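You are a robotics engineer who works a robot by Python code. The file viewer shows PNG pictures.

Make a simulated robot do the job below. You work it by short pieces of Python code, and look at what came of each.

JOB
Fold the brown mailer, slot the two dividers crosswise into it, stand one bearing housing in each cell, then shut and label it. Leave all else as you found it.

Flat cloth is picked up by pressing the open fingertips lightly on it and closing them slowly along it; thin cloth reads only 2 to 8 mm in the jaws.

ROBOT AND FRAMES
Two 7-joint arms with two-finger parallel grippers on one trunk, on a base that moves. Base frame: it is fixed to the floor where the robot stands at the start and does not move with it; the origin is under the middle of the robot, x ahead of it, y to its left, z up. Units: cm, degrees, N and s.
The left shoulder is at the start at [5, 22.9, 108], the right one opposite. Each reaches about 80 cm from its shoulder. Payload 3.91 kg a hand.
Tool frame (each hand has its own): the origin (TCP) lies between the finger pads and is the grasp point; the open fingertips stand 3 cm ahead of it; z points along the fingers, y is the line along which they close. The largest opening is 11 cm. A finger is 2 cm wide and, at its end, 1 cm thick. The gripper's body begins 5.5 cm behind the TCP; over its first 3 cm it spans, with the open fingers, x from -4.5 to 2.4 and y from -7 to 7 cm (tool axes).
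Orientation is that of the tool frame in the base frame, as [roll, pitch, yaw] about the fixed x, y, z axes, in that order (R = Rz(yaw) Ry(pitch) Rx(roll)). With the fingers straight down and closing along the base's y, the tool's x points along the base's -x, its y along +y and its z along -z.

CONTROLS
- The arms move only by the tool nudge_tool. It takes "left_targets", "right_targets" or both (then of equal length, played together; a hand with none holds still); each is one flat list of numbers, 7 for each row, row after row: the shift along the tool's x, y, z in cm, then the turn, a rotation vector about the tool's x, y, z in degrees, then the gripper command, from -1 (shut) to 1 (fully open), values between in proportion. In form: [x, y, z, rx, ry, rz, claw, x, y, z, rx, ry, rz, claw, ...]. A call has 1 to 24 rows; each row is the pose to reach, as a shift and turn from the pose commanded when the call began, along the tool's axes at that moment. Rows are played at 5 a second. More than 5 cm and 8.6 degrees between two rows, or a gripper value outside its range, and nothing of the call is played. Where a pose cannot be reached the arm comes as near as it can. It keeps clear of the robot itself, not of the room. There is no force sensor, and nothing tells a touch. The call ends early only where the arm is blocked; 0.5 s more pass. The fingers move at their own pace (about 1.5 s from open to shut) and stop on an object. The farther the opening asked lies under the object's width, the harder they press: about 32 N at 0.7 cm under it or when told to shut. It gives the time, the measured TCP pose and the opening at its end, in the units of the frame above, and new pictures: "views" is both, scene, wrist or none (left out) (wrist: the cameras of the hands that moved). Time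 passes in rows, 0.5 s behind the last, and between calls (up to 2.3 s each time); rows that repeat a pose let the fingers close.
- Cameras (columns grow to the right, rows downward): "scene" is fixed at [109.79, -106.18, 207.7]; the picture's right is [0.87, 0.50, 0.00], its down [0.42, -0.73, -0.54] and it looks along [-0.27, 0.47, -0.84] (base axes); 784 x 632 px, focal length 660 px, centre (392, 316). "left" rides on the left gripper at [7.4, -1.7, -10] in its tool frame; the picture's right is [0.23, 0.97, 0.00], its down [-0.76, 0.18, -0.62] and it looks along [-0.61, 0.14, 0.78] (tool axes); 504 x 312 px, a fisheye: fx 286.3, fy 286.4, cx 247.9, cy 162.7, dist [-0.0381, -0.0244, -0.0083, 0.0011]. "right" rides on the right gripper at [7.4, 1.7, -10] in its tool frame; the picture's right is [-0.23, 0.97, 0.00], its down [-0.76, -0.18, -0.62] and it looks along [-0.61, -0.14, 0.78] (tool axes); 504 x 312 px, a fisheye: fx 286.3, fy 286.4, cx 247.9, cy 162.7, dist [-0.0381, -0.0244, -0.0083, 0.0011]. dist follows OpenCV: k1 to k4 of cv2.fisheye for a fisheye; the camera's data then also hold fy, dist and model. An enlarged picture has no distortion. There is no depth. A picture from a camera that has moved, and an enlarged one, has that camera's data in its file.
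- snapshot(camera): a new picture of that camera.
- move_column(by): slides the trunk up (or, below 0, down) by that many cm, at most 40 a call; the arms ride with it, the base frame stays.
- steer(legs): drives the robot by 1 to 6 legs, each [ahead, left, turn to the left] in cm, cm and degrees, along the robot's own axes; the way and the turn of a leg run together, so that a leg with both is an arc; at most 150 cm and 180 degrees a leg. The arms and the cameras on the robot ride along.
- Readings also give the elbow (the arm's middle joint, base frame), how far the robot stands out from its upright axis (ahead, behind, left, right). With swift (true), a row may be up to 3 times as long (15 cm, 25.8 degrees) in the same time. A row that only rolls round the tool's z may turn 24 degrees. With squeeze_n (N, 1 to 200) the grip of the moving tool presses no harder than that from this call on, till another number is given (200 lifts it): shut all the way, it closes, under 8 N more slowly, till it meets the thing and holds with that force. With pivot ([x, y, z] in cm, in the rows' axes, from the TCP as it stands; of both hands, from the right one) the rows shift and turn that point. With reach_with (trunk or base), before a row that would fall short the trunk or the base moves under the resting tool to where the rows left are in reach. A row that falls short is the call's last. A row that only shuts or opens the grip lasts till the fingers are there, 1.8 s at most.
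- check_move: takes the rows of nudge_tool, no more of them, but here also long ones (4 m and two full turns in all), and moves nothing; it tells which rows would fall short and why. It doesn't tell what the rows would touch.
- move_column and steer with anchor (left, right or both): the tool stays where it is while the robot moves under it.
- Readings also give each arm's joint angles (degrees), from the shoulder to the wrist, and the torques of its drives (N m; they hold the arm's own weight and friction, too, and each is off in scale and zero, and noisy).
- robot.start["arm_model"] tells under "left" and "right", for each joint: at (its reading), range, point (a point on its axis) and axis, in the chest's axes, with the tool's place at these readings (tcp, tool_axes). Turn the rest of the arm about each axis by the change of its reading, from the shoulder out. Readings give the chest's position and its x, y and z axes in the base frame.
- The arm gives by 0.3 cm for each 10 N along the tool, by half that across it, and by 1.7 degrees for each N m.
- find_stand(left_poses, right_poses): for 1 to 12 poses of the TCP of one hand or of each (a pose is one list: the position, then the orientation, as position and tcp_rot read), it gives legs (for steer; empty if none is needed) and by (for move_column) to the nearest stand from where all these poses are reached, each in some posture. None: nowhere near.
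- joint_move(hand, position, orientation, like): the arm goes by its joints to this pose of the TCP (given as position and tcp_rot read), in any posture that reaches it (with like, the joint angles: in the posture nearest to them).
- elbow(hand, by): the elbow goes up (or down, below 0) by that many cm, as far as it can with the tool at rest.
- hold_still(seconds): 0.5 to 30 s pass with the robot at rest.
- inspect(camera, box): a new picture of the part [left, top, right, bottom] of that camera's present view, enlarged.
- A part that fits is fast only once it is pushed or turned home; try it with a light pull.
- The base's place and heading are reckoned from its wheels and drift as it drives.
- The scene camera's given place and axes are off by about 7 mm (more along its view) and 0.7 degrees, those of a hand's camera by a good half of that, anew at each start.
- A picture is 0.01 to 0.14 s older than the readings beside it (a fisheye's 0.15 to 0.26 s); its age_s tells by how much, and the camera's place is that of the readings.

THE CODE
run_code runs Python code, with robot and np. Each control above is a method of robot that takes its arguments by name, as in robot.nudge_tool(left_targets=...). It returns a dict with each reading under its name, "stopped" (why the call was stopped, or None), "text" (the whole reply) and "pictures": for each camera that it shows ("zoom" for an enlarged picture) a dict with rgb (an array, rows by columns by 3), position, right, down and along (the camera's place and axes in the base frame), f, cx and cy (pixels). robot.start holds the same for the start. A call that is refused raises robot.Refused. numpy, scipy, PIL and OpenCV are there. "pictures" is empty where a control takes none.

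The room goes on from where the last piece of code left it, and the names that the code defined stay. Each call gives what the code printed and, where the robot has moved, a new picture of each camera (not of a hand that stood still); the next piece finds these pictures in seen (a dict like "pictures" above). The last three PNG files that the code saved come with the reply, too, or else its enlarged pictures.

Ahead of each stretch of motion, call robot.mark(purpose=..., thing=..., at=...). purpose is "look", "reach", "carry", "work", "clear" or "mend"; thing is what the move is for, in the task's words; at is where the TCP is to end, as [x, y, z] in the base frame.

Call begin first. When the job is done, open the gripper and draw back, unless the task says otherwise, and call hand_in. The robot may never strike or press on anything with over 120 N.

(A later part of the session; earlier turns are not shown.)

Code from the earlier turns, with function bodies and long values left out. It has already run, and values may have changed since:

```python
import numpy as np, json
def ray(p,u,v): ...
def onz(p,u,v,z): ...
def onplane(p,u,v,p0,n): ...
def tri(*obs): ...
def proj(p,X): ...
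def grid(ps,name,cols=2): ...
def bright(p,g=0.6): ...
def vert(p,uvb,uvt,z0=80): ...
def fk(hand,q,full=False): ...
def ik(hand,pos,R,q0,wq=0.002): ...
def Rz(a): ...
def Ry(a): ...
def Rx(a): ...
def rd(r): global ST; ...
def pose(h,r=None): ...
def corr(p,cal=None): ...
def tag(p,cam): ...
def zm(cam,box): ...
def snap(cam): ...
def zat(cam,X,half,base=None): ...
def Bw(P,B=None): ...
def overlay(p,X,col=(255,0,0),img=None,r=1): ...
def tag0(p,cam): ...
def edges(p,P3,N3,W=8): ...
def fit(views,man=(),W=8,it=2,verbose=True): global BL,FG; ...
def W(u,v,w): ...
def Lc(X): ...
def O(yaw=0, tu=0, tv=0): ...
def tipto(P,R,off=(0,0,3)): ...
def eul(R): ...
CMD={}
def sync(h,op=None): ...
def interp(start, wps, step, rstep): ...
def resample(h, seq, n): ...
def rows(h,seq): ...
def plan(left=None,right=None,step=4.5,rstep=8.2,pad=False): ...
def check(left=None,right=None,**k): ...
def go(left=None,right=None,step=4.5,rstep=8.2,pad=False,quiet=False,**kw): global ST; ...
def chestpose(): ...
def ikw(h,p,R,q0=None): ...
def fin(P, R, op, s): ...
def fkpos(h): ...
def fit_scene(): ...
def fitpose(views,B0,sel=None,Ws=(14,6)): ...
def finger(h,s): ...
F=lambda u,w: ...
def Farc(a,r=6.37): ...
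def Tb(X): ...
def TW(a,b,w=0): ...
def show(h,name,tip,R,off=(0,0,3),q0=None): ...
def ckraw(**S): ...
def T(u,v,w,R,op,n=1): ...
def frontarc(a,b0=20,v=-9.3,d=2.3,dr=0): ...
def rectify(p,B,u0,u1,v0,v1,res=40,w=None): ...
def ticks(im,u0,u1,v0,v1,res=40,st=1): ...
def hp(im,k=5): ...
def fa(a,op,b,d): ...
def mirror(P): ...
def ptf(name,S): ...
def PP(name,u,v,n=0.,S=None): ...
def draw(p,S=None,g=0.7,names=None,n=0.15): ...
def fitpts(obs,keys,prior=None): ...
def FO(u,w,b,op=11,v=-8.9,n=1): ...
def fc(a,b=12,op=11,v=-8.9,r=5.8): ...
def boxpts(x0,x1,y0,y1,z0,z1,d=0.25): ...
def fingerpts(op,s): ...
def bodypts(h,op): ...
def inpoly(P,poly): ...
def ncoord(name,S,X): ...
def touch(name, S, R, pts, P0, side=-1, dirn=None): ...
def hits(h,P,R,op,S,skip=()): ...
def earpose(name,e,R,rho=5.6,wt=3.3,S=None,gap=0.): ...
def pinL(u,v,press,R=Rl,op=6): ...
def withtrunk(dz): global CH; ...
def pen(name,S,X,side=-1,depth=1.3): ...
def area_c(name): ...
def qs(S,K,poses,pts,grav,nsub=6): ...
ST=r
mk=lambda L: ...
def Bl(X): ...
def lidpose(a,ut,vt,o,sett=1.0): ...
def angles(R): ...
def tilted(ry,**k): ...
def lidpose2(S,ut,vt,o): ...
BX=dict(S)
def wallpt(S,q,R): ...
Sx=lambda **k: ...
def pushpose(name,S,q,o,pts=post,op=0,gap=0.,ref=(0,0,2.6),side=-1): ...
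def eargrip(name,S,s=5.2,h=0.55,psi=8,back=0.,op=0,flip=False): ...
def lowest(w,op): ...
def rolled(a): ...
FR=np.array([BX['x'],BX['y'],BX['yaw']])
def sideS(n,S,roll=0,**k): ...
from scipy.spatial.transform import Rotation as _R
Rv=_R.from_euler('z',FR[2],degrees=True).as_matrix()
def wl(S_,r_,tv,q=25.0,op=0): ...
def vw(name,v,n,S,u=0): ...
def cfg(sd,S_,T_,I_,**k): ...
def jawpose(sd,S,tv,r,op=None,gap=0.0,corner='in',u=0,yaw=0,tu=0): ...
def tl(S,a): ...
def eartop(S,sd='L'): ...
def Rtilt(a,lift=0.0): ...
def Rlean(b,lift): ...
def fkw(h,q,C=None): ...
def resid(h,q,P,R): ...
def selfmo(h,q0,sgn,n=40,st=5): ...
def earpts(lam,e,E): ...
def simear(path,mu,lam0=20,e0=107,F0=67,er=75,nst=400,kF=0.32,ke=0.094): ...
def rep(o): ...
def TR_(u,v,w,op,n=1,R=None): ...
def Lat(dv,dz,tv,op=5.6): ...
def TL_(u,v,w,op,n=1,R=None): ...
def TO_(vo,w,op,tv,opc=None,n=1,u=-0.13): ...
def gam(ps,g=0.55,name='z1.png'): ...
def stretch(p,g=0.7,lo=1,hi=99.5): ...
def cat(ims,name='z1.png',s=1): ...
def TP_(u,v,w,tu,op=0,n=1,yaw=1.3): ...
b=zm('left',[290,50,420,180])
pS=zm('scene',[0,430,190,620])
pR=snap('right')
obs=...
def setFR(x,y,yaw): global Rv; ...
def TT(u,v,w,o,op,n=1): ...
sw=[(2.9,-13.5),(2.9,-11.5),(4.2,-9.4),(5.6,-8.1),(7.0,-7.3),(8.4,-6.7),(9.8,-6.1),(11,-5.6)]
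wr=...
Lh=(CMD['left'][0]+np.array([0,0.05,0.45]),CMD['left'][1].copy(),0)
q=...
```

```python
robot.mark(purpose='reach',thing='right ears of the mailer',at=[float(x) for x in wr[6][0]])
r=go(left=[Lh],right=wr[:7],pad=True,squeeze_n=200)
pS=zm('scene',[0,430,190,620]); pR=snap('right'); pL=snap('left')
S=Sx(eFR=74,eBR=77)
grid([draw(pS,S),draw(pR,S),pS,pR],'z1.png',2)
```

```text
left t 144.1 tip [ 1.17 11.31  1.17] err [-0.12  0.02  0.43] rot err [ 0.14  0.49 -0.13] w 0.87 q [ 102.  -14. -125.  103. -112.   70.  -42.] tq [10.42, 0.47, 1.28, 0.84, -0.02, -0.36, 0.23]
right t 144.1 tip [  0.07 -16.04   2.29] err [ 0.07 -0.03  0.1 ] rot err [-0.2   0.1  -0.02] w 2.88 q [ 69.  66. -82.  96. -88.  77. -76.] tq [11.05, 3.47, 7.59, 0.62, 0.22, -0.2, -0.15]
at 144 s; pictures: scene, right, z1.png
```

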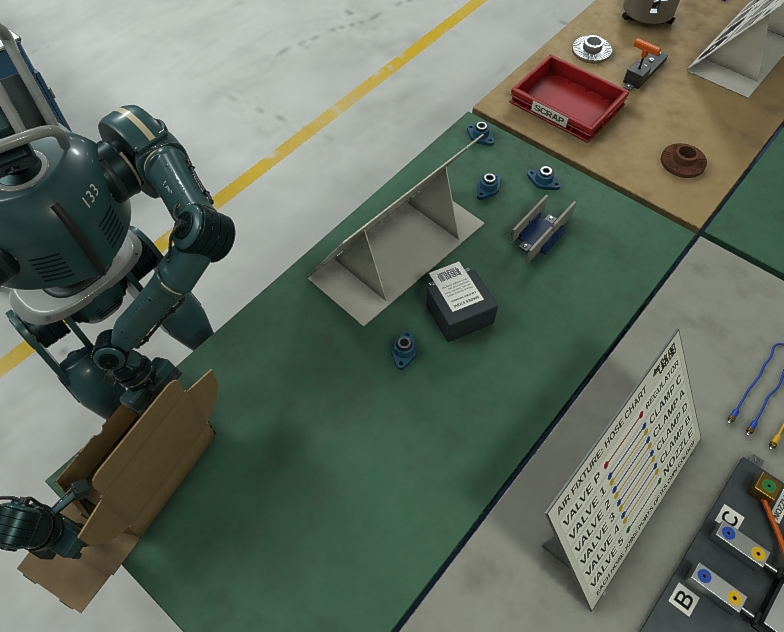

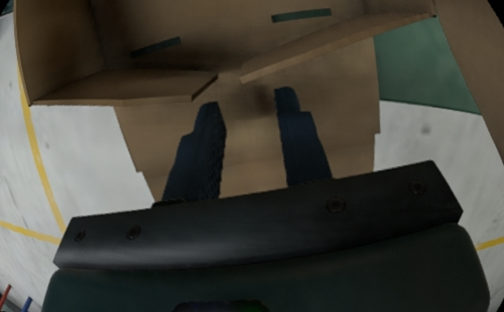

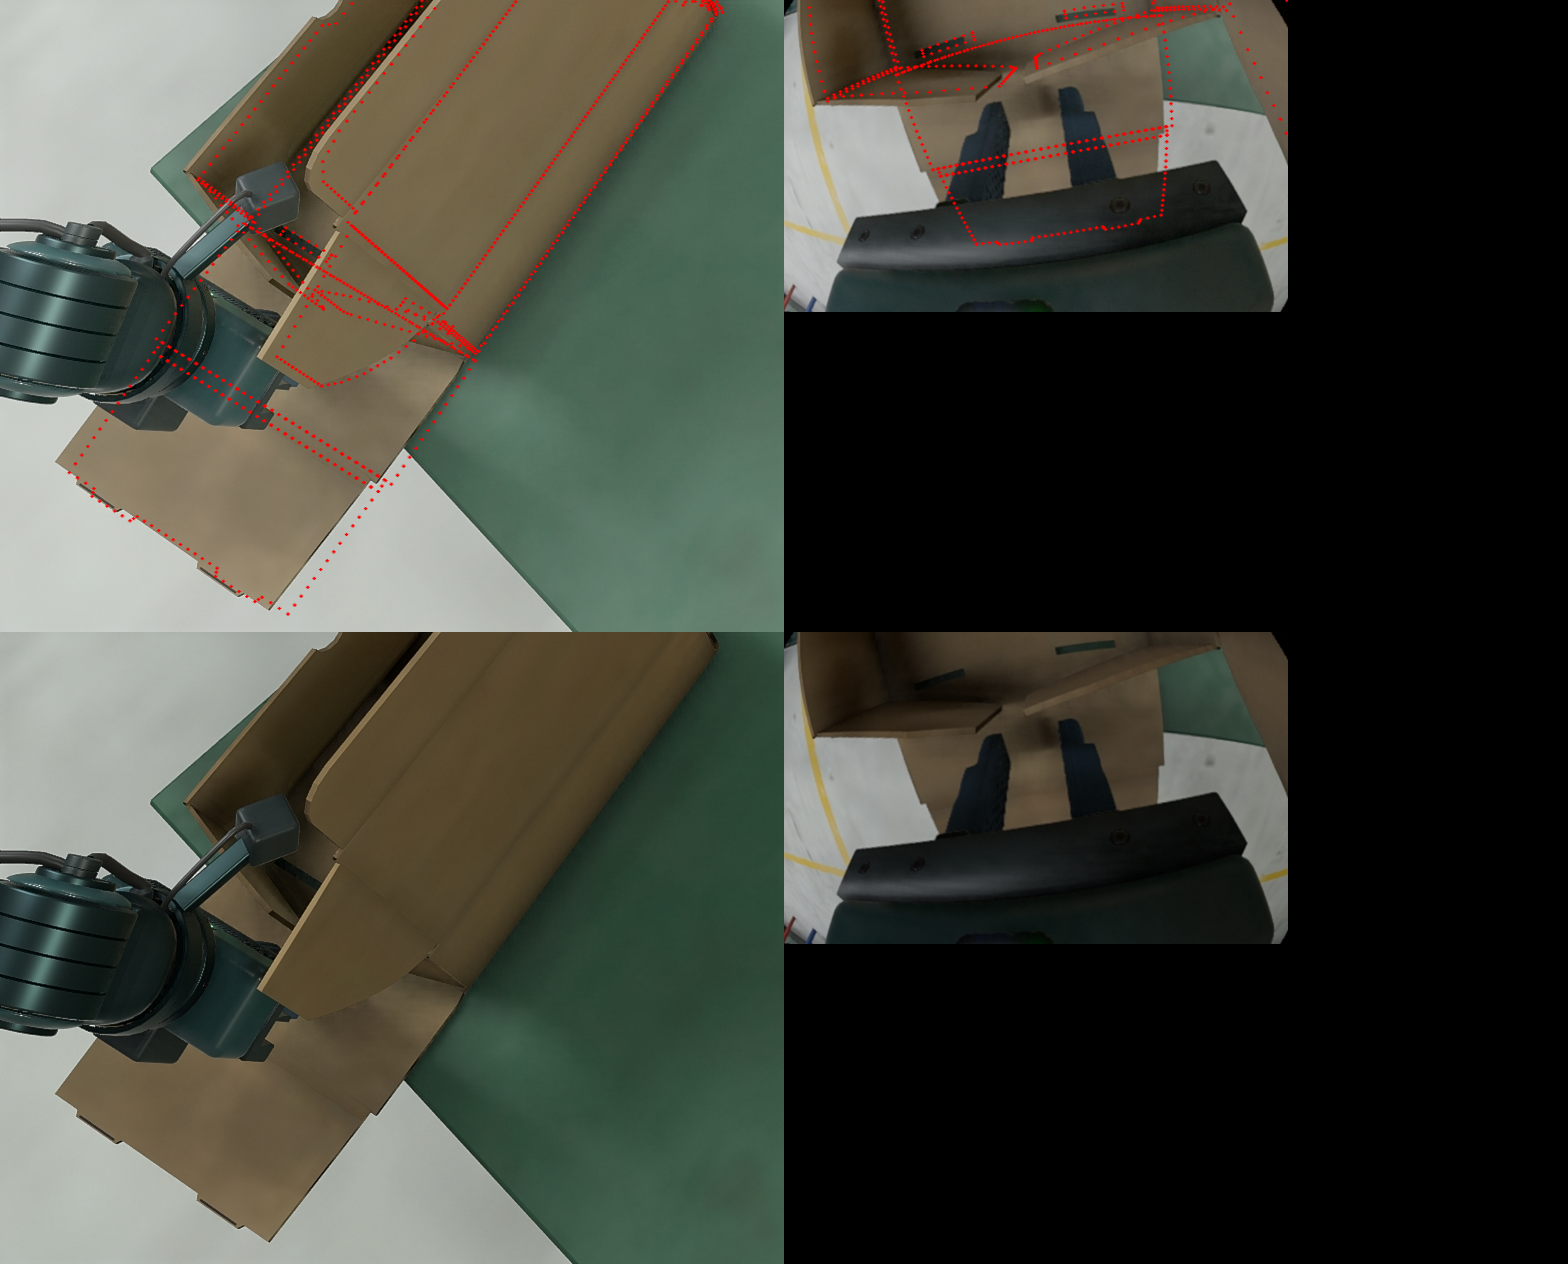

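```python
BX.update(eFR=74,eBR=77)
obs=[(pS,'IR',(-7.8,-26.95,0.15),(56,461)),(pS,'IR',(7.8,-26.95,0),(270,609)),(pS,'SR',(8.5,-19.25,0),(377,482)),(pS,'SR',(8.5,-11.9,0),(465,357)),(pS,'WR',(29.2,-17.12,0),(260,357)),(pS,'F',(-15.57,-11.58,0),(187,172)),(pS,'SL',(8.5,11.9,0),(718,15)),
(pR,'base',(-6.15,-11.2,0.15),(132,54)),(pR,'base',(-2.72,-11.2,0.15),(180,41)),(pR,'base',(2.72,-11.2,0.15),(272,19)),(pR,'base',(6.15,-11.2,0.15),(331,12)),(pR,'F',(-15.57,-11.58,0),(30,103)),(pR,'eBR',(15.4,-11.58,0),(435,14)),
(pR,'SR',(-8.5,-19.25,0.15),(136,171)),(pR,'SR',(8.5,-19.25,0.15),(380,133)),(pR,'eFR',(-13.85,-19.55,0),(195,98)),(pR,'eBR',(13.85,-19.55,0),(242,80))]
fitpts(obs,['x','y','yaw','SR','B','F','eFR','eBR','rx'])
print(Bl(pose('right')[0]+pose('right')[1]@np.array([0,0,3])))
grid([draw(pS),draw(pR)],'z1.png',2)
```

```text
{'x': np.float64(43.35), 'y': np.float64(-92.68), 'yaw': np.float64(1.09), 'SR': np.float64(-1.12), 'B': np.float64(86.98), 'F': np.float64(87.05), 'eFR': np.float64(73.56), 'eBR': np.float64(75.91), 'rx': np.float64(-0.06)} res cm [-0.08  0.01 -0.04  0.01 -0.02 -0.01 -0.03  0.25  0.11 -0.08 -0.04 -0.09  0.17 -0.1  -0.08  0.06  0.02 -0.13 -0.   -0.04 -0.03 -0.06  0.12  0.07 -0.16  0.08
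  0.21 -0.01 -0.08 -0.07  0.05  0.   -0.06  0.03]
[  0.73 -15.94   2.05]
at 144 s; pictures: z1.png
```

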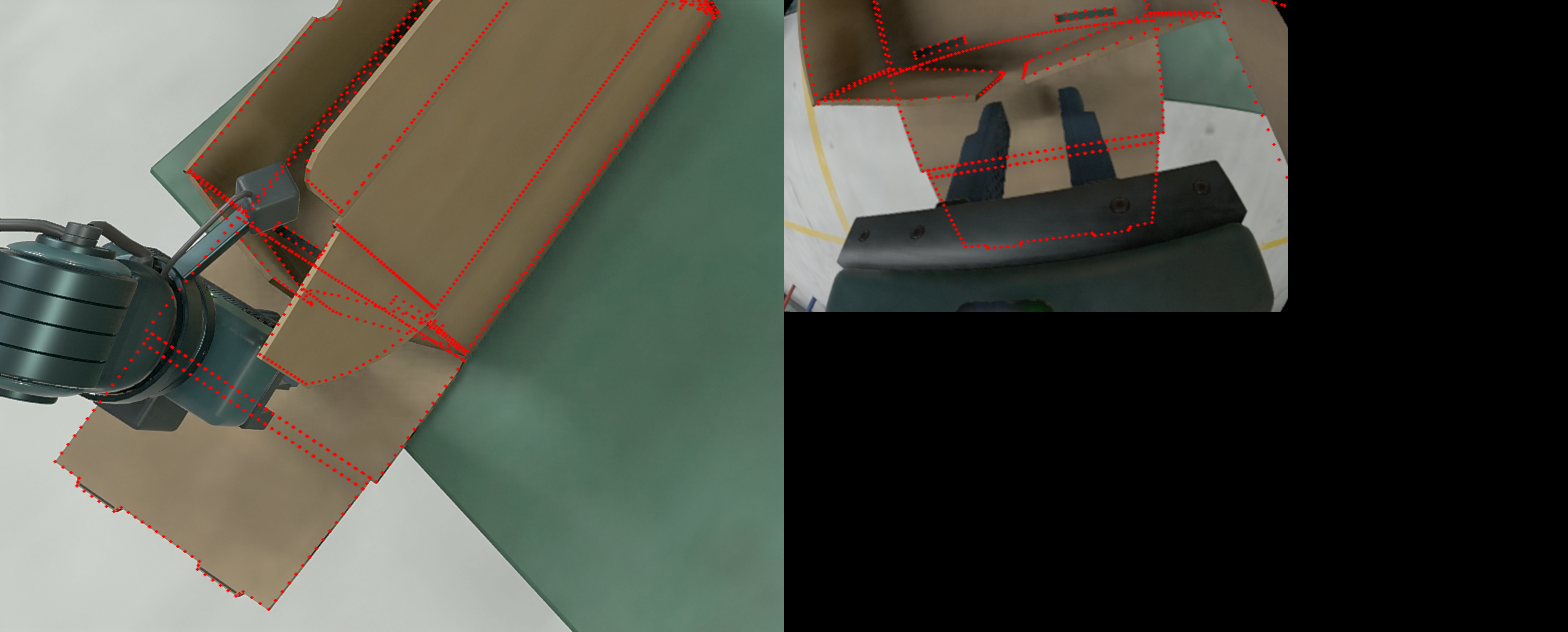

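```python
setFR(BX['x'],BX['y'],BX['yaw'])
wr=[TT(-0.05,v,1.9,(-90,0,12),o) for o,v in sw]
wr+=[TT(-0.05,-5.5,2.0,(-90,0,12),11),TT(0,-6.2,3.5,(-90,0,12),9.6),TT(0,-7.4,6.2,(-86,0,13),8.2),TT(0,-9.5,9.5,(-79,0,15),7.5)]
robot.mark(purpose='work',thing='right ears of the mailer',at=[float(x) for x in wr[8][0]])
r=go(right=wr)
pS=zm('scene',[0,430,190,620]); pR=snap('right'); pL=snap('left')
S=Sx(eFR=84,eBR=84)
grid([draw(pS,S),draw(pR,S),pL,pR],'z1.png',2)
```

```text
right t 147.2 tip [ 0.15 -9.57  9.34] err [ 0.13 -0.06 -0.16] rot err [-0.28 -0.23 -0.11] w 7.52 q [ 76.  66. -79. 107. -83.  83. -74.] tq [9.92, 1.44, 7.22, 0.16, 0.18, -0.24, -0.05]
at 147 s; pictures: scene, right, z1.png
```

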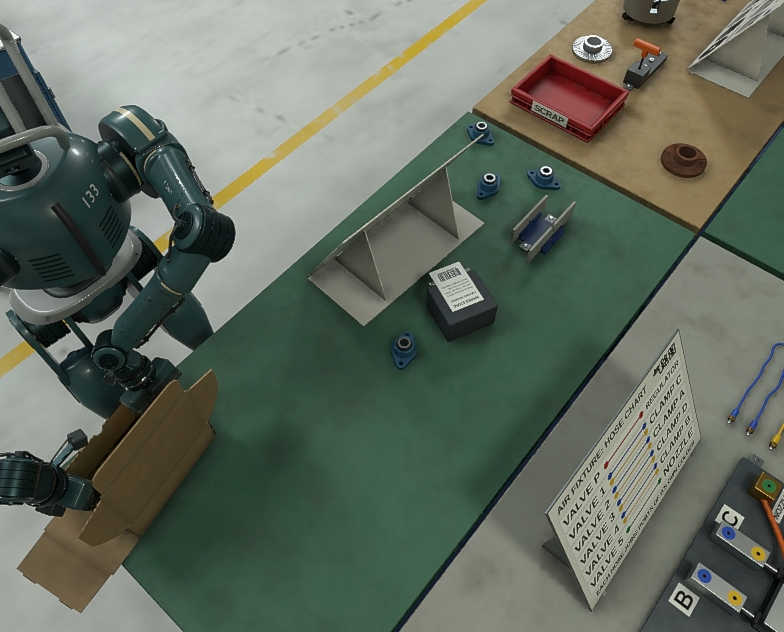

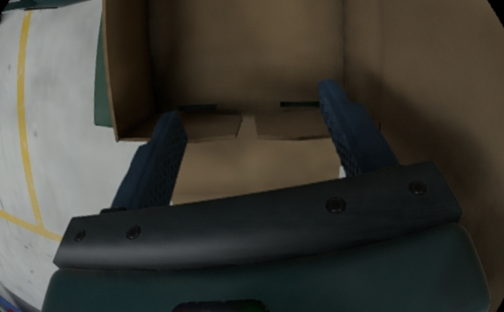

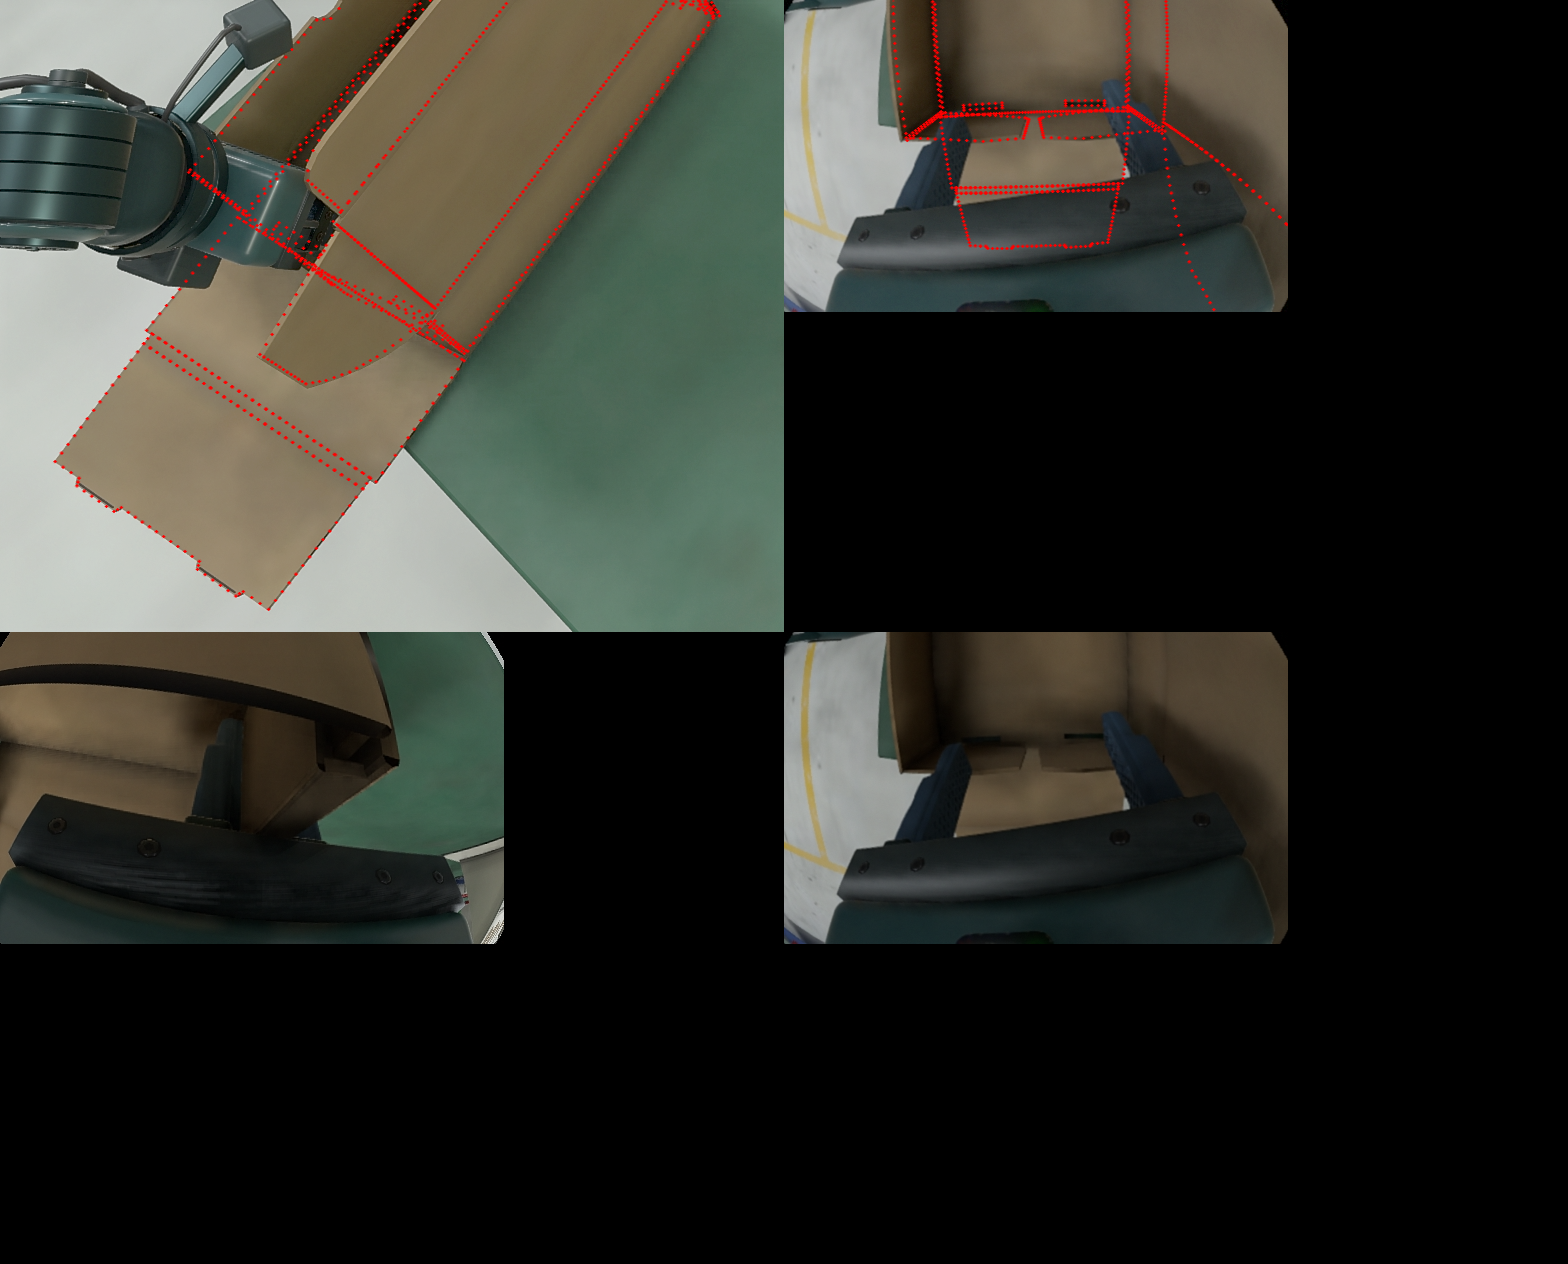

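```python
BX.update(eFR=84,eBR=84,rx=0,SR=-1.5)
def boxT(S):
    o=PP('base',0,0,0,S); A=np.stack([PP('base',1,0,0,S)-o,PP('base',0,1,0,S)-o,PP('base',0,0,1,S)-o],1); return o,A
def boxS(x,y,yaw,g=0,lift=0,**k):
    S=Sx(x=x,y=y,yaw=yaw,rx=0,ry=0,z=0.08,**k); e0=PP('base',0,12.05,-0.15,S); S['rx']=-g; e1=PP('base',0,12.05,-0.15,S); d=e0-e1
    S['x']+=d[0]; S['y']+=d[1]; S['z']+=d[2]+lift; return S
o0,A0=boxT(Sx())
Lrel=(A0.T@(CMD['left'][0]+np.array([0,0,0.43])-o0),A0.T@CMD['left'][1])
def Lfor(S,press=0.0):
    o,A=boxT(S); return (o+A@Lrel[0]-np.array([0,0,press]),A@Lrel[1],0)
C1=TW(19,39,0); yaw1=-11.0; print(C1)
x0,y0,yw0=BX['x'],BX['y'],BX['yaw']; G=18
fs=[0.02,0.1,0.22,0.37,0.53,0.69,0.83,0.94,1,1,1,1]; gs=[0,0,0,0,0,0,1,3,7,11,15,18]; ls=[0.8,1.2,1.2,1.2,1.2,1.2,1.0,0.7,0.3,0.1,0,0]
Ss=[boxS(x0+f*(C1[0]-x0),y0+f*(C1[1]-y0),yw0+f*(yaw1-yw0),g,l) for f,g,l in zip(fs,gs,ls)]
wl_=[Lfor(S,0.2 if i==len(Ss)-1 else 0) for i,S in enumerate(Ss)]
FRold=FR.copy(); setFR(C1[0],C1[1],yaw1)
def rcfg(g,S_,T_,I_): return boxS(C1[0],C1[1],yaw1,g,0,SR=S_,TR=T_,IR=I_)
St=rcfg(G,-1.5,0,0)
Pp,Rp,op,inf=jawpose('R',St,72-G,12.0,7.0,corner='out'); Pp=Pp+np.array([0,0,-1.5])
print('wait pose upper tip',Lc(Pp+Rp@np.array([0,4.5,3])),'lower',Lc(Pp+Rp@np.array([0,-4.5,3])),'body',Lc(Pp+Rp@np.array([0,-7,-5.5])),'wall tip',vw('IR',-27.3,0,St))
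from scipy.spatial.transform import Slerp
P0,R0=CMD['right'][0].copy(),CMD['right'][1].copy(); sl=Slerp([0,1],_R.from_matrix([R0,Rp]))
wr=[]; n=len(Ss)
for i,S in enumerate(Ss):
    t=(i+1)/n; Rr_=sl(t).as_matrix(); tp0=P0+R0@np.array([0,0,3]); tp1=Pp+Rp@np.array([0,0,3])
    tp=tp0+(tp1-tp0)*t+np.array([0,0,3.0])*np.sin(np.pi*min(1,t*1.15))
    wr.append((tp-Rr_@np.array([0,0,3]),Rr_,7.0))
qr=np.array(ST['right_joint angles']); ql=np.array(ST['left_joint angles']); CH=ST
for S,a,b in zip(Ss,wl_,wr):
    ql,el,_=ikw('left',a[0],a[1],ql); qr,er_,_=ikw('right',b[0],b[1],qr)
    print(np.round(ql),round(float(el),1),np.round(qr),round(float(er_),1),hits('right',b[0],b[1],7,S),np.round(Lc(b[0]+b[1]@np.array([0,0,3])),1),np.round(vw('IR',-27.3,0,S),1))
c=ckraw(left=wl_,right=wr)
```

```text
[ 53.79 -70.16  80.  ]
wait pose upper tip [  0.   -29.88  11.65] lower [  0.   -35.17   4.37] body [  0.   -43.52   7.35] wall tip [  0.   -25.45  12.  ]
[ 103.  -13. -125.  104. -112.   71.  -42.] 0.0 [ 75.  68. -78. 108. -81.  80. -81.] 0.0 {} [ -3.6 -33.3  10.3] [ -0.2 -50.3   0.6]
[ 104.   -9. -126.  108. -113.   69.  -43.] 0.0 [ 75.  70. -77. 108. -79.  78. -88.] 0.0 {} [ -3.3 -33.2  11. ] [ -0.2 -48.5   1. ]
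[ 106.   -4. -128.  112. -117.   67.  -44.] 0.0 [ 74.  71. -76. 108. -77.  76. -96.] 0.0 {} [ -3.  -33.2  11.5] [ -0.2 -45.7   1. ]
[ 107.    2. -132.  116. -121.   63.  -46.] 0.0 [  73.   72.  -75.  107.  -74.   73. -104.] 0.0 {} [ -2.6 -33.1  11.8] [ -0.1 -42.2   1. ]
[ 109.    9. -136.  119. -126.   59.  -48.] 0.0 [  71.   73.  -74.  106.  -71.   71. -112.] 0.0 {} [ -2.3 -33.   11.9] [ -0.1 -38.5   1. ]
[ 111.   15. -140.  121. -130.   55.  -52.] 0.0 [  69.   73.  -73.  104.  -68.   69. -121.] 0.0 {} [ -2.  -33.   11.7] [ -0.1 -34.7   1. ]
[ 112.   23. -144.  122. -135.   50.  -56.] 0.0 [  67.   73.  -73.  102.  -64.   67. -131.] 0.0 {} [ -1.6 -32.9  11.2] [ -0.  -31.4   1.5]
[ 111.   32. -144.  122. -139.   47.  -63.] 0.0 [  64.   73.  -72.  100.  -60.   66. -141.] 0.0 {} [ -1.3 -32.8  10.5] [ -0.  -28.7   2.6]
[ 110.   39. -144.  121. -142.   43.  -67.] 0.0 [  62.   72.  -71.   96.  -57.   65. -151.] 0.0 {} [ -1.  -32.7   9.6] [  0.  -27.    4.9]
[ 109.   42. -144.  121. -145.   39.  -66.] 0.0 [  59.   70.  -70.   93.  -53.   66. -161.] 0.0 {} [ -0.7 -32.7   8.7] [ -0.  -26.6   7.4]
[ 108.   46. -143.  121. -147.   35.  -66.] 0.0 [  51.   67.  -60.   89.  -53.   70. -169.] 0.0 {} [ -0.3 -32.6   8.1] [  0. -26.  10.]
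[ 106.   48. -143.  120. -149.   32.  -66.] 0.0 [  29.   53.  -23.   85.  -70.   87. -169.] 0.0 {} [  0.  -32.5   8. ] [  0.  -25.4  12. ]
every row is in reach
at 147 s; pictures: scene
```

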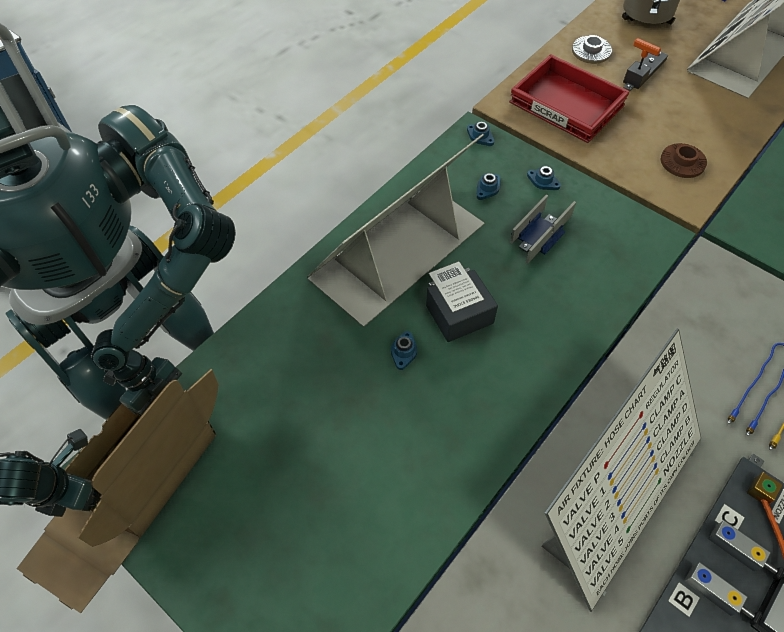

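```python
Pp,Rp,op,inf=jawpose('R',St,42,11.0,6.6,corner='out'); Pp=Pp+np.array([0,0,-1.6])
print('wait pose upper tip',Lc(Pp+Rp@np.array([0,4.3,3])),'lower',Lc(Pp+Rp@np.array([0,-4.3,3])),'wall tip',vw('IR',-27.3,0,St))
sl=Slerp([0,1],_R.from_matrix([R0,Rp])); wr=[]
for i,S in enumerate(Ss):
    t=(i+1)/n; Rr_=sl(t).as_matrix(); tp0=P0+R0@np.array([0,0,3]); tp1=Pp+Rp@np.array([0,0,3])
    tp=tp0+(tp1-tp0)*t+np.array([0,0,3.0])*np.sin(np.pi*min(1,t*1.15))
    tp=tp+Rv@np.array([0,-2.0,0])*np.sin(np.pi*t**3)
    wr.append((tp-Rr_@np.array([0,0,3]),Rr_,6.6 if i>1 else 7.0))
qr=np.array(ST['right_joint angles'])
for S,b in zip(Ss,wr):
    qr,er_,_=ikw('right',b[0],b[1],qr)
    print(np.round(qr),hits('right',b[0],b[1],7,S),np.round(Lc(b[0]+b[1]@np.array([0,4.3,3])),1),np.round(Lc(b[0]+b[1]@np.array([0,7,-5.5])),1),np.round(vw('IR',-27.3,0,S),1))
robot.mark(purpose='carry',thing='mailer',at=[float(x) for x in wl_[-1][0]])
r=go(left=wl_,right=wr)
BX.update(St)
pS=zm('scene',[90,330,330,560]); pR=snap('right'); pL=snap('left')
grid([draw(pS),draw(pR),pS,pL],'z1.png',2)
```

```text
wait pose upper tip [  0.   -28.92  11.27] lower [  0.   -35.31   5.52] wall tip [  0.   -25.45  12.  ]
[ 76.  67. -78. 108. -81.  81. -80.] {} [  0.2 -31.3  10.8] [  2.8 -32.5  19.2] [ -0.2 -50.3   0.6]
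[ 76.  68. -77. 108. -80.  80. -87.] {} [  0.3 -30.9  11.8] [  2.6 -32.2  20.3] [ -0.2 -48.5   1. ]
[ 75.  69. -76. 107. -78.  79. -94.] {} [  0.4 -30.6  12.6] [  2.3 -32.1  21.2] [ -0.2 -45.7   1. ]
[  74.   70.  -75.  107.  -77.   77. -101.] {} [  0.4 -30.4  13.2] [  2.1 -32.   21.8] [ -0.1 -42.2   1. ]
[  73.   71.  -74.  106.  -75.   76. -109.] {} [  0.4 -30.4  13.6] [  1.8 -32.2  22.2] [ -0.1 -38.5   1. ]
[  72.   71.  -74.  104.  -73.   74. -117.] {} [  0.4 -30.4  13.6] [  1.5 -32.4  22.2] [ -0.1 -34.7   1. ]
[  71.   72.  -73.  102.  -70.   73. -126.] {} [  0.4 -30.6  13.4] [  1.2 -32.8  22. ] [ -0.  -31.4   1.5]
[  69.   72.  -73.  100.  -68.   72. -135.] {} [  0.3 -30.8  13. ] [  1.  -33.4  21.5] [ -0.  -28.7   2.6]
[  67.   71.  -73.   97.  -66.   71. -144.] {} [  0.3 -31.   12.3] [  0.7 -33.8  20.8] [  0.  -27.    4.9]
[  65.   70.  -72.   95.  -63.   70. -153.] {} [  0.2 -30.9  11.6] [  0.4 -34.   19.9] [ -0.  -26.6   7.4]
[  63.   69.  -72.   93.  -61.   70. -161.] {} [  0.1 -30.3  11.2] [  0.2 -33.6  19.5] [  0. -26.  10.]
[  62.   67.  -71.   92.  -60.   70. -167.] {} [  0.  -28.9  11.3] [  0.  -32.6  19.4] [  0.  -25.4  12. ]
left t 150.1 tip [ 1.18 11.67  1.33] err [-0.14 -0.12  0.23] rot err [ 0.19  0.4  -0.05] w 0.87 q [  90.   57. -122.  121. -140.   40.  -86.] tq [10.91, 0.17, 2.44, 2.0, -0.32, -0.1, 0.13]
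right t 150.1 tip [  0.09 -31.87   8.2 ] err [ 0.09  0.24 -0.19] rot err [ 0.  -0.2  0.2] w 6.63 q [  65.   66.  -74.   92.  -59.   69. -167.] tq [10.56, 4.26, 7.43, 0.8, 0.61, -0.34, -0.05]
at 150 s; pictures: scene, right, left, z1.png
```

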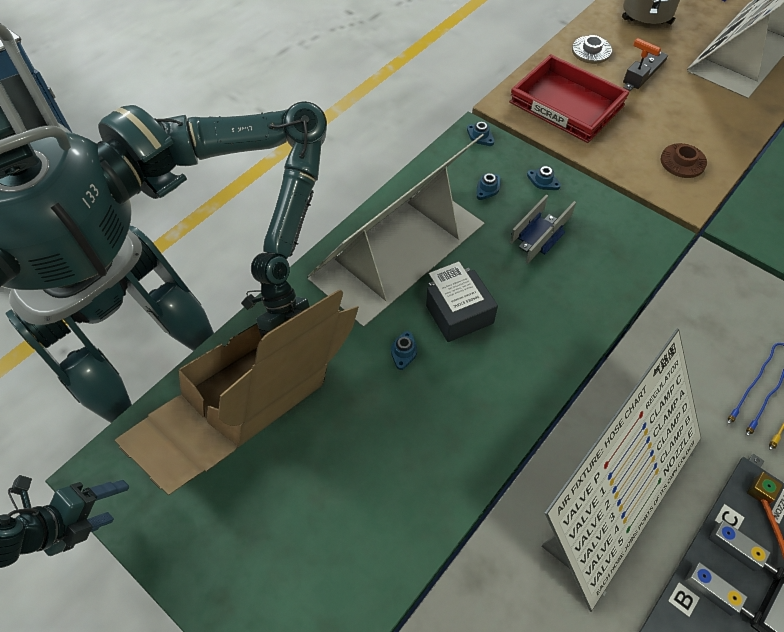

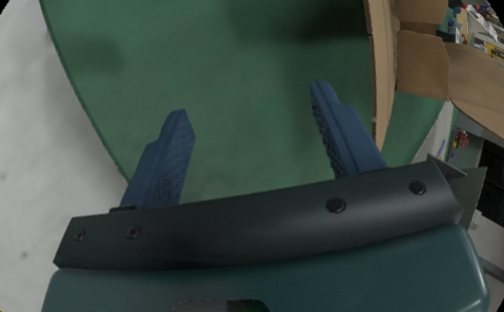

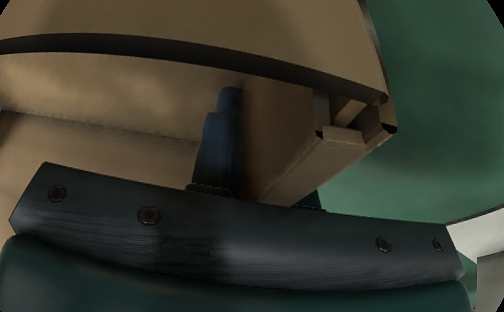

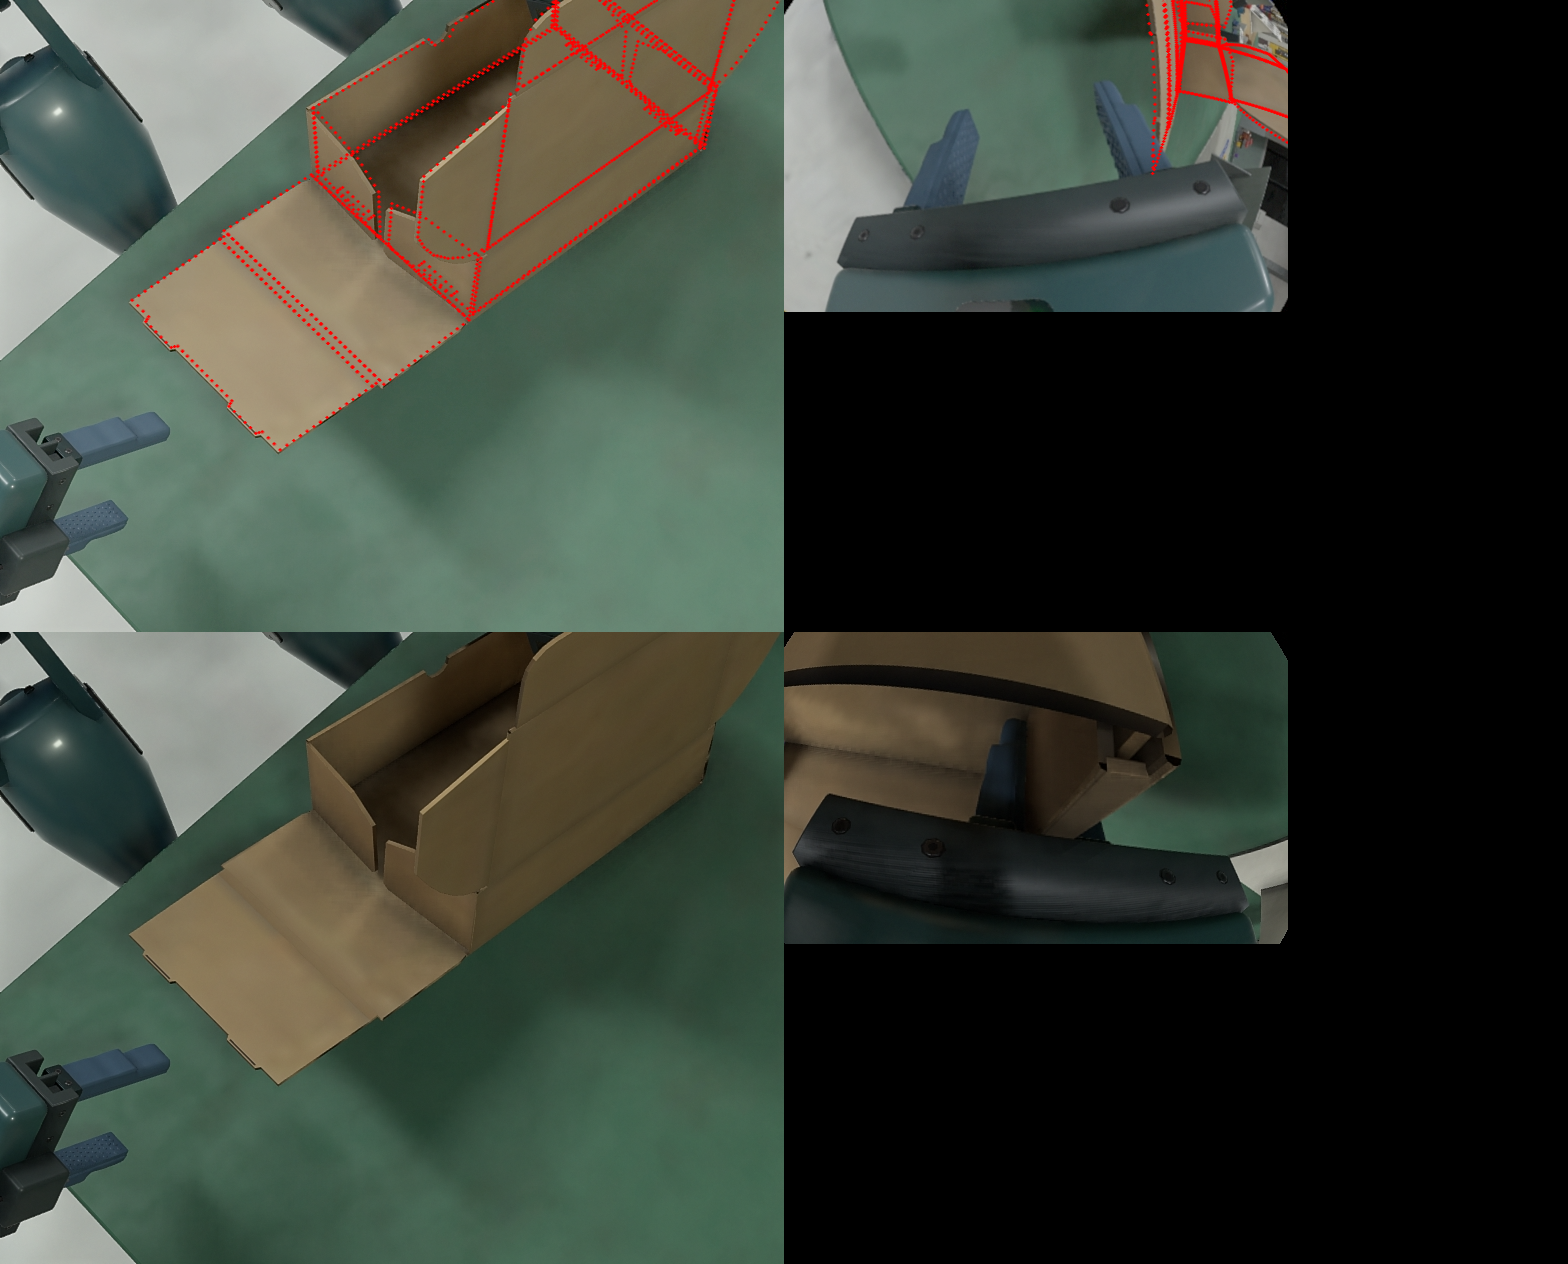

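```python
obs=[(pS,'IR',(-7.8,-26.95,0.15),(130,302)),(pS,'IR',(7.8,-26.95,0),(279,452)),(pS,'SR',(-8.5,-19.25,0.15),(222,236)),(pS,'SR',(8.5,-19.25,0),(382,388)),(pS,'SR',(8.5,-11.9,0),(467,322)),(pS,'SR',(-8.5,-11.9,0.15),(311,179)),(pS,'F',(-15.57,-11.58,0),(307,109)),(pS,'SL',(8.5,11.9,0),(702,149)),(pS,'WR',(29.2,-17.12,0),(421,180)),
(pR,'eBR',(15.4,-11.58,0),(448,98)),(pR,'SR',(8.5,-11.9,0.15),(391,95)),(pR,'eBR',(13.85,-19.55,0),(433,37))]
fitpts(obs,['x','y','yaw','rx','SR','B','F'])
print(St['x'],St['y'],St['z'],Bl(pose('left')[0]+pose('left')[1]@np.array([0,0,3])))
BXt=dict(BX)
seq=[(-1,0,0,42,8.5,-1.7),(-1,0,0,42,6.0,-1.4),(4,3,3,42,5.8,0),(12,7,7,42,5.8,0),(20,10,10,42,5.8,0)]
wr=[]
for S_,T_,I_,tv,r_,dz in seq:
    S=cfg('R',S_,T_,I_); Pp,Rp,op,inf=jawpose('R',S,tv,r_,6.6,corner='out'); Pp=Pp+np.array([0,0,dz])
    if S_==4: Pp=Pp+np.array([0,0,-0.5])
    print(S_,T_+I_,np.round(Lc(Pp+Rp@np.array([0,4.3,3])),1),np.round(vw('IR',-26.95,-0.15,S),1),hits('right',Pp,Rp,op,S))
    wr.append((Pp,Rp,op))
c=ckraw(right=wr)
robot.mark(purpose='work',thing='right side wall of the mailer',at=[float(x) for x in wr[-1][0]])
r=go(right=wr)
pS=zm('scene',[90,330,300,520]); pR=snap('right')
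grid([draw(pS,S),draw(pR,S),pS,pR],'z1.png',2)
```

```text
{'x': np.float64(53.85), 'y': np.float64(-69.71), 'yaw': np.float64(-10.65), 'rx': np.float64(-17.53), 'SR': np.float64(-0.4), 'B': np.float64(88.53), 'F': np.float64(85.91)} res cm [ 0.01  0.05  0.04  0.07 -0.01 -0.19  0.06 -0.05  0.05  0.09 -0.18 -0.1  -0.01  0.02  0.1  -0.19 -0.35 -0.23 -0.43  0.47  0.08 -0.09  0.53  0.11]
53.90736827770635 -69.53890161585238 3.7963132596623854 [ 1.27 11.47  0.88]
-1 0 [  0.1 -26.7  10.4] [  0.1 -25.4  11.7] {}
-1 0 [  0.1 -24.3  10. ] [  0.1 -25.4  11.7] {}
4 6 [  0.1 -23.5  12.5] [  0.1 -24.6  13.6] {'fIR': np.float64(-0.1)}
12 14 [  0.1 -22.1  15.4] [  0.1 -23.   16.3] {'fIR': np.float64(-0.0)}
20 20 [  0.1 -20.4  17.3] [  0.1 -21.1  18.4] {}
every row is in reach
right t 151.5 tip [  0.18 -23.63  14.21] err [ 0.08 -0.05 -0.19] rot err [-0.2  0.  -0. ] w 6.62 q [  71.   60.  -72.  101.  -64.   68. -148.] tq [11.06, 1.27, 7.84, 1.12, 0.88, -0.65, -0.13]
at 152 s; pictures: scene, right, z1.png
```

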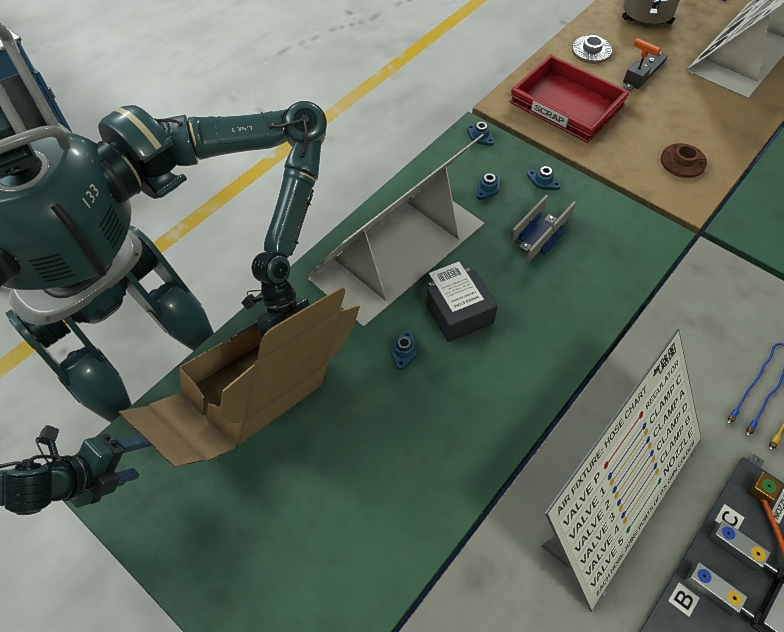

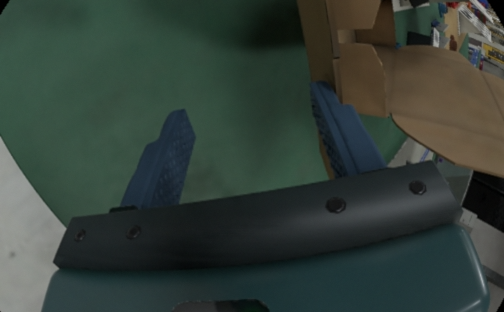

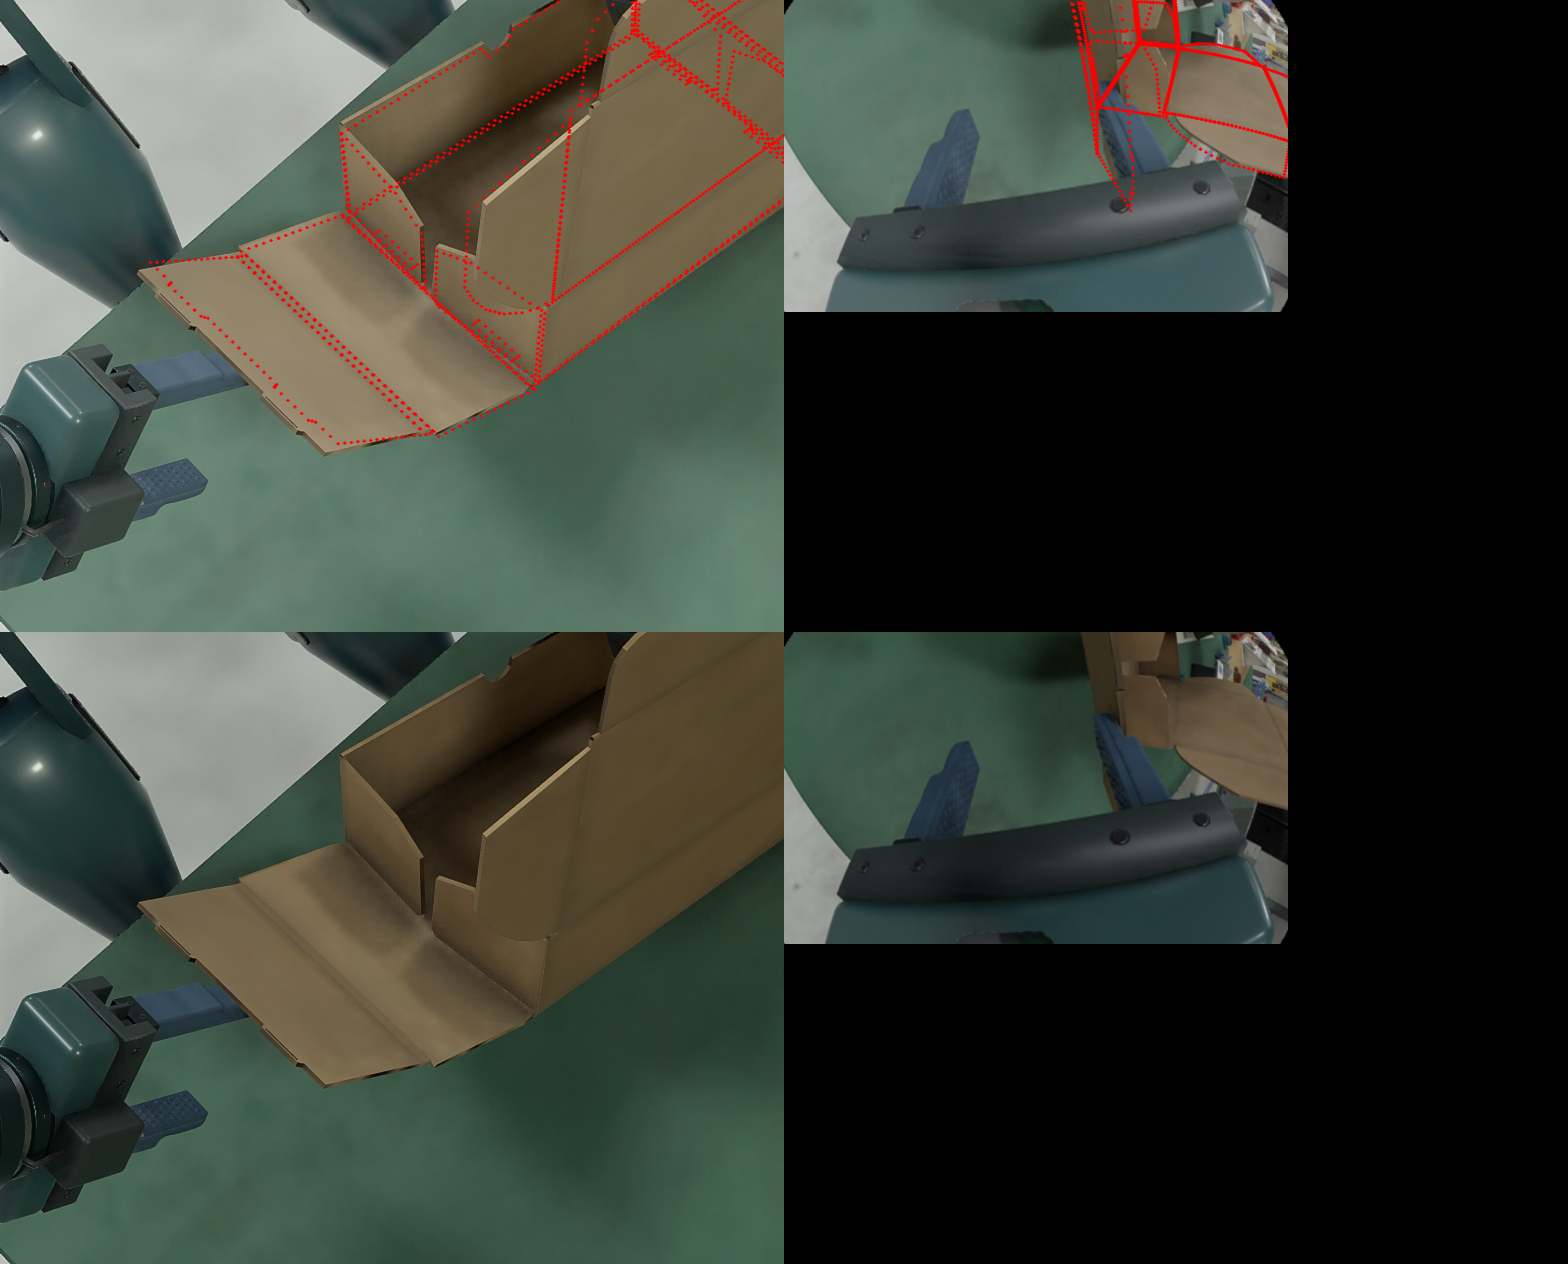

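```python
obs=[(pS,'IR',(-7.8,-26.95,0),(139,272)),(pS,'IR',(7.8,-26.95,0),(325,454)),(pS,'SR',(-8.5,-19.25,0.15),(239,247)),(pS,'SR',(8.5,-19.25,0),(436,433)),(pS,'SR',(8.5,-11.9,0),(536,384)),(pS,'F',(-15.57,-11.58,0),(342,123)),(pS,'WR',(29.2,-17.12,0),(484,203)),(pS,'F',(-15.57,-1.3,0),(482,43))]
BX.update(SR=20,TR=7,IR=7)
fitpts(obs,['rx','SR','TR','B','F'])
S=Sx(); P,R=pose('right')[:2]; cu=P+R@np.array([0,4.3,3]); h0=PP('IR',0,-19.88,-0.15,S); dd=(PP('IR',0,-26.88,-0.15,S)-h0)/7
print('r',(cu-h0)@dd,'off',(cu-h0)@(PP('IR',0,-19.88,0.85,S)-h0))
```

```text
{'rx': np.float64(-19.6), 'SR': np.float64(17.75), 'TR': np.float64(6.32), 'B': np.float64(87.83), 'F': np.float64(85.11)} res cm [ 0.09  0.07  0.16  0.06  0.09 -0.04  0.09  0.06 -0.13  0.18 -0.04  0.08  0.11 -0.12 -0.08  0.08]
r 5.425701857970588 off 0.22806266277429477
at 152 s; pictures: none, as the robot has not moved
```

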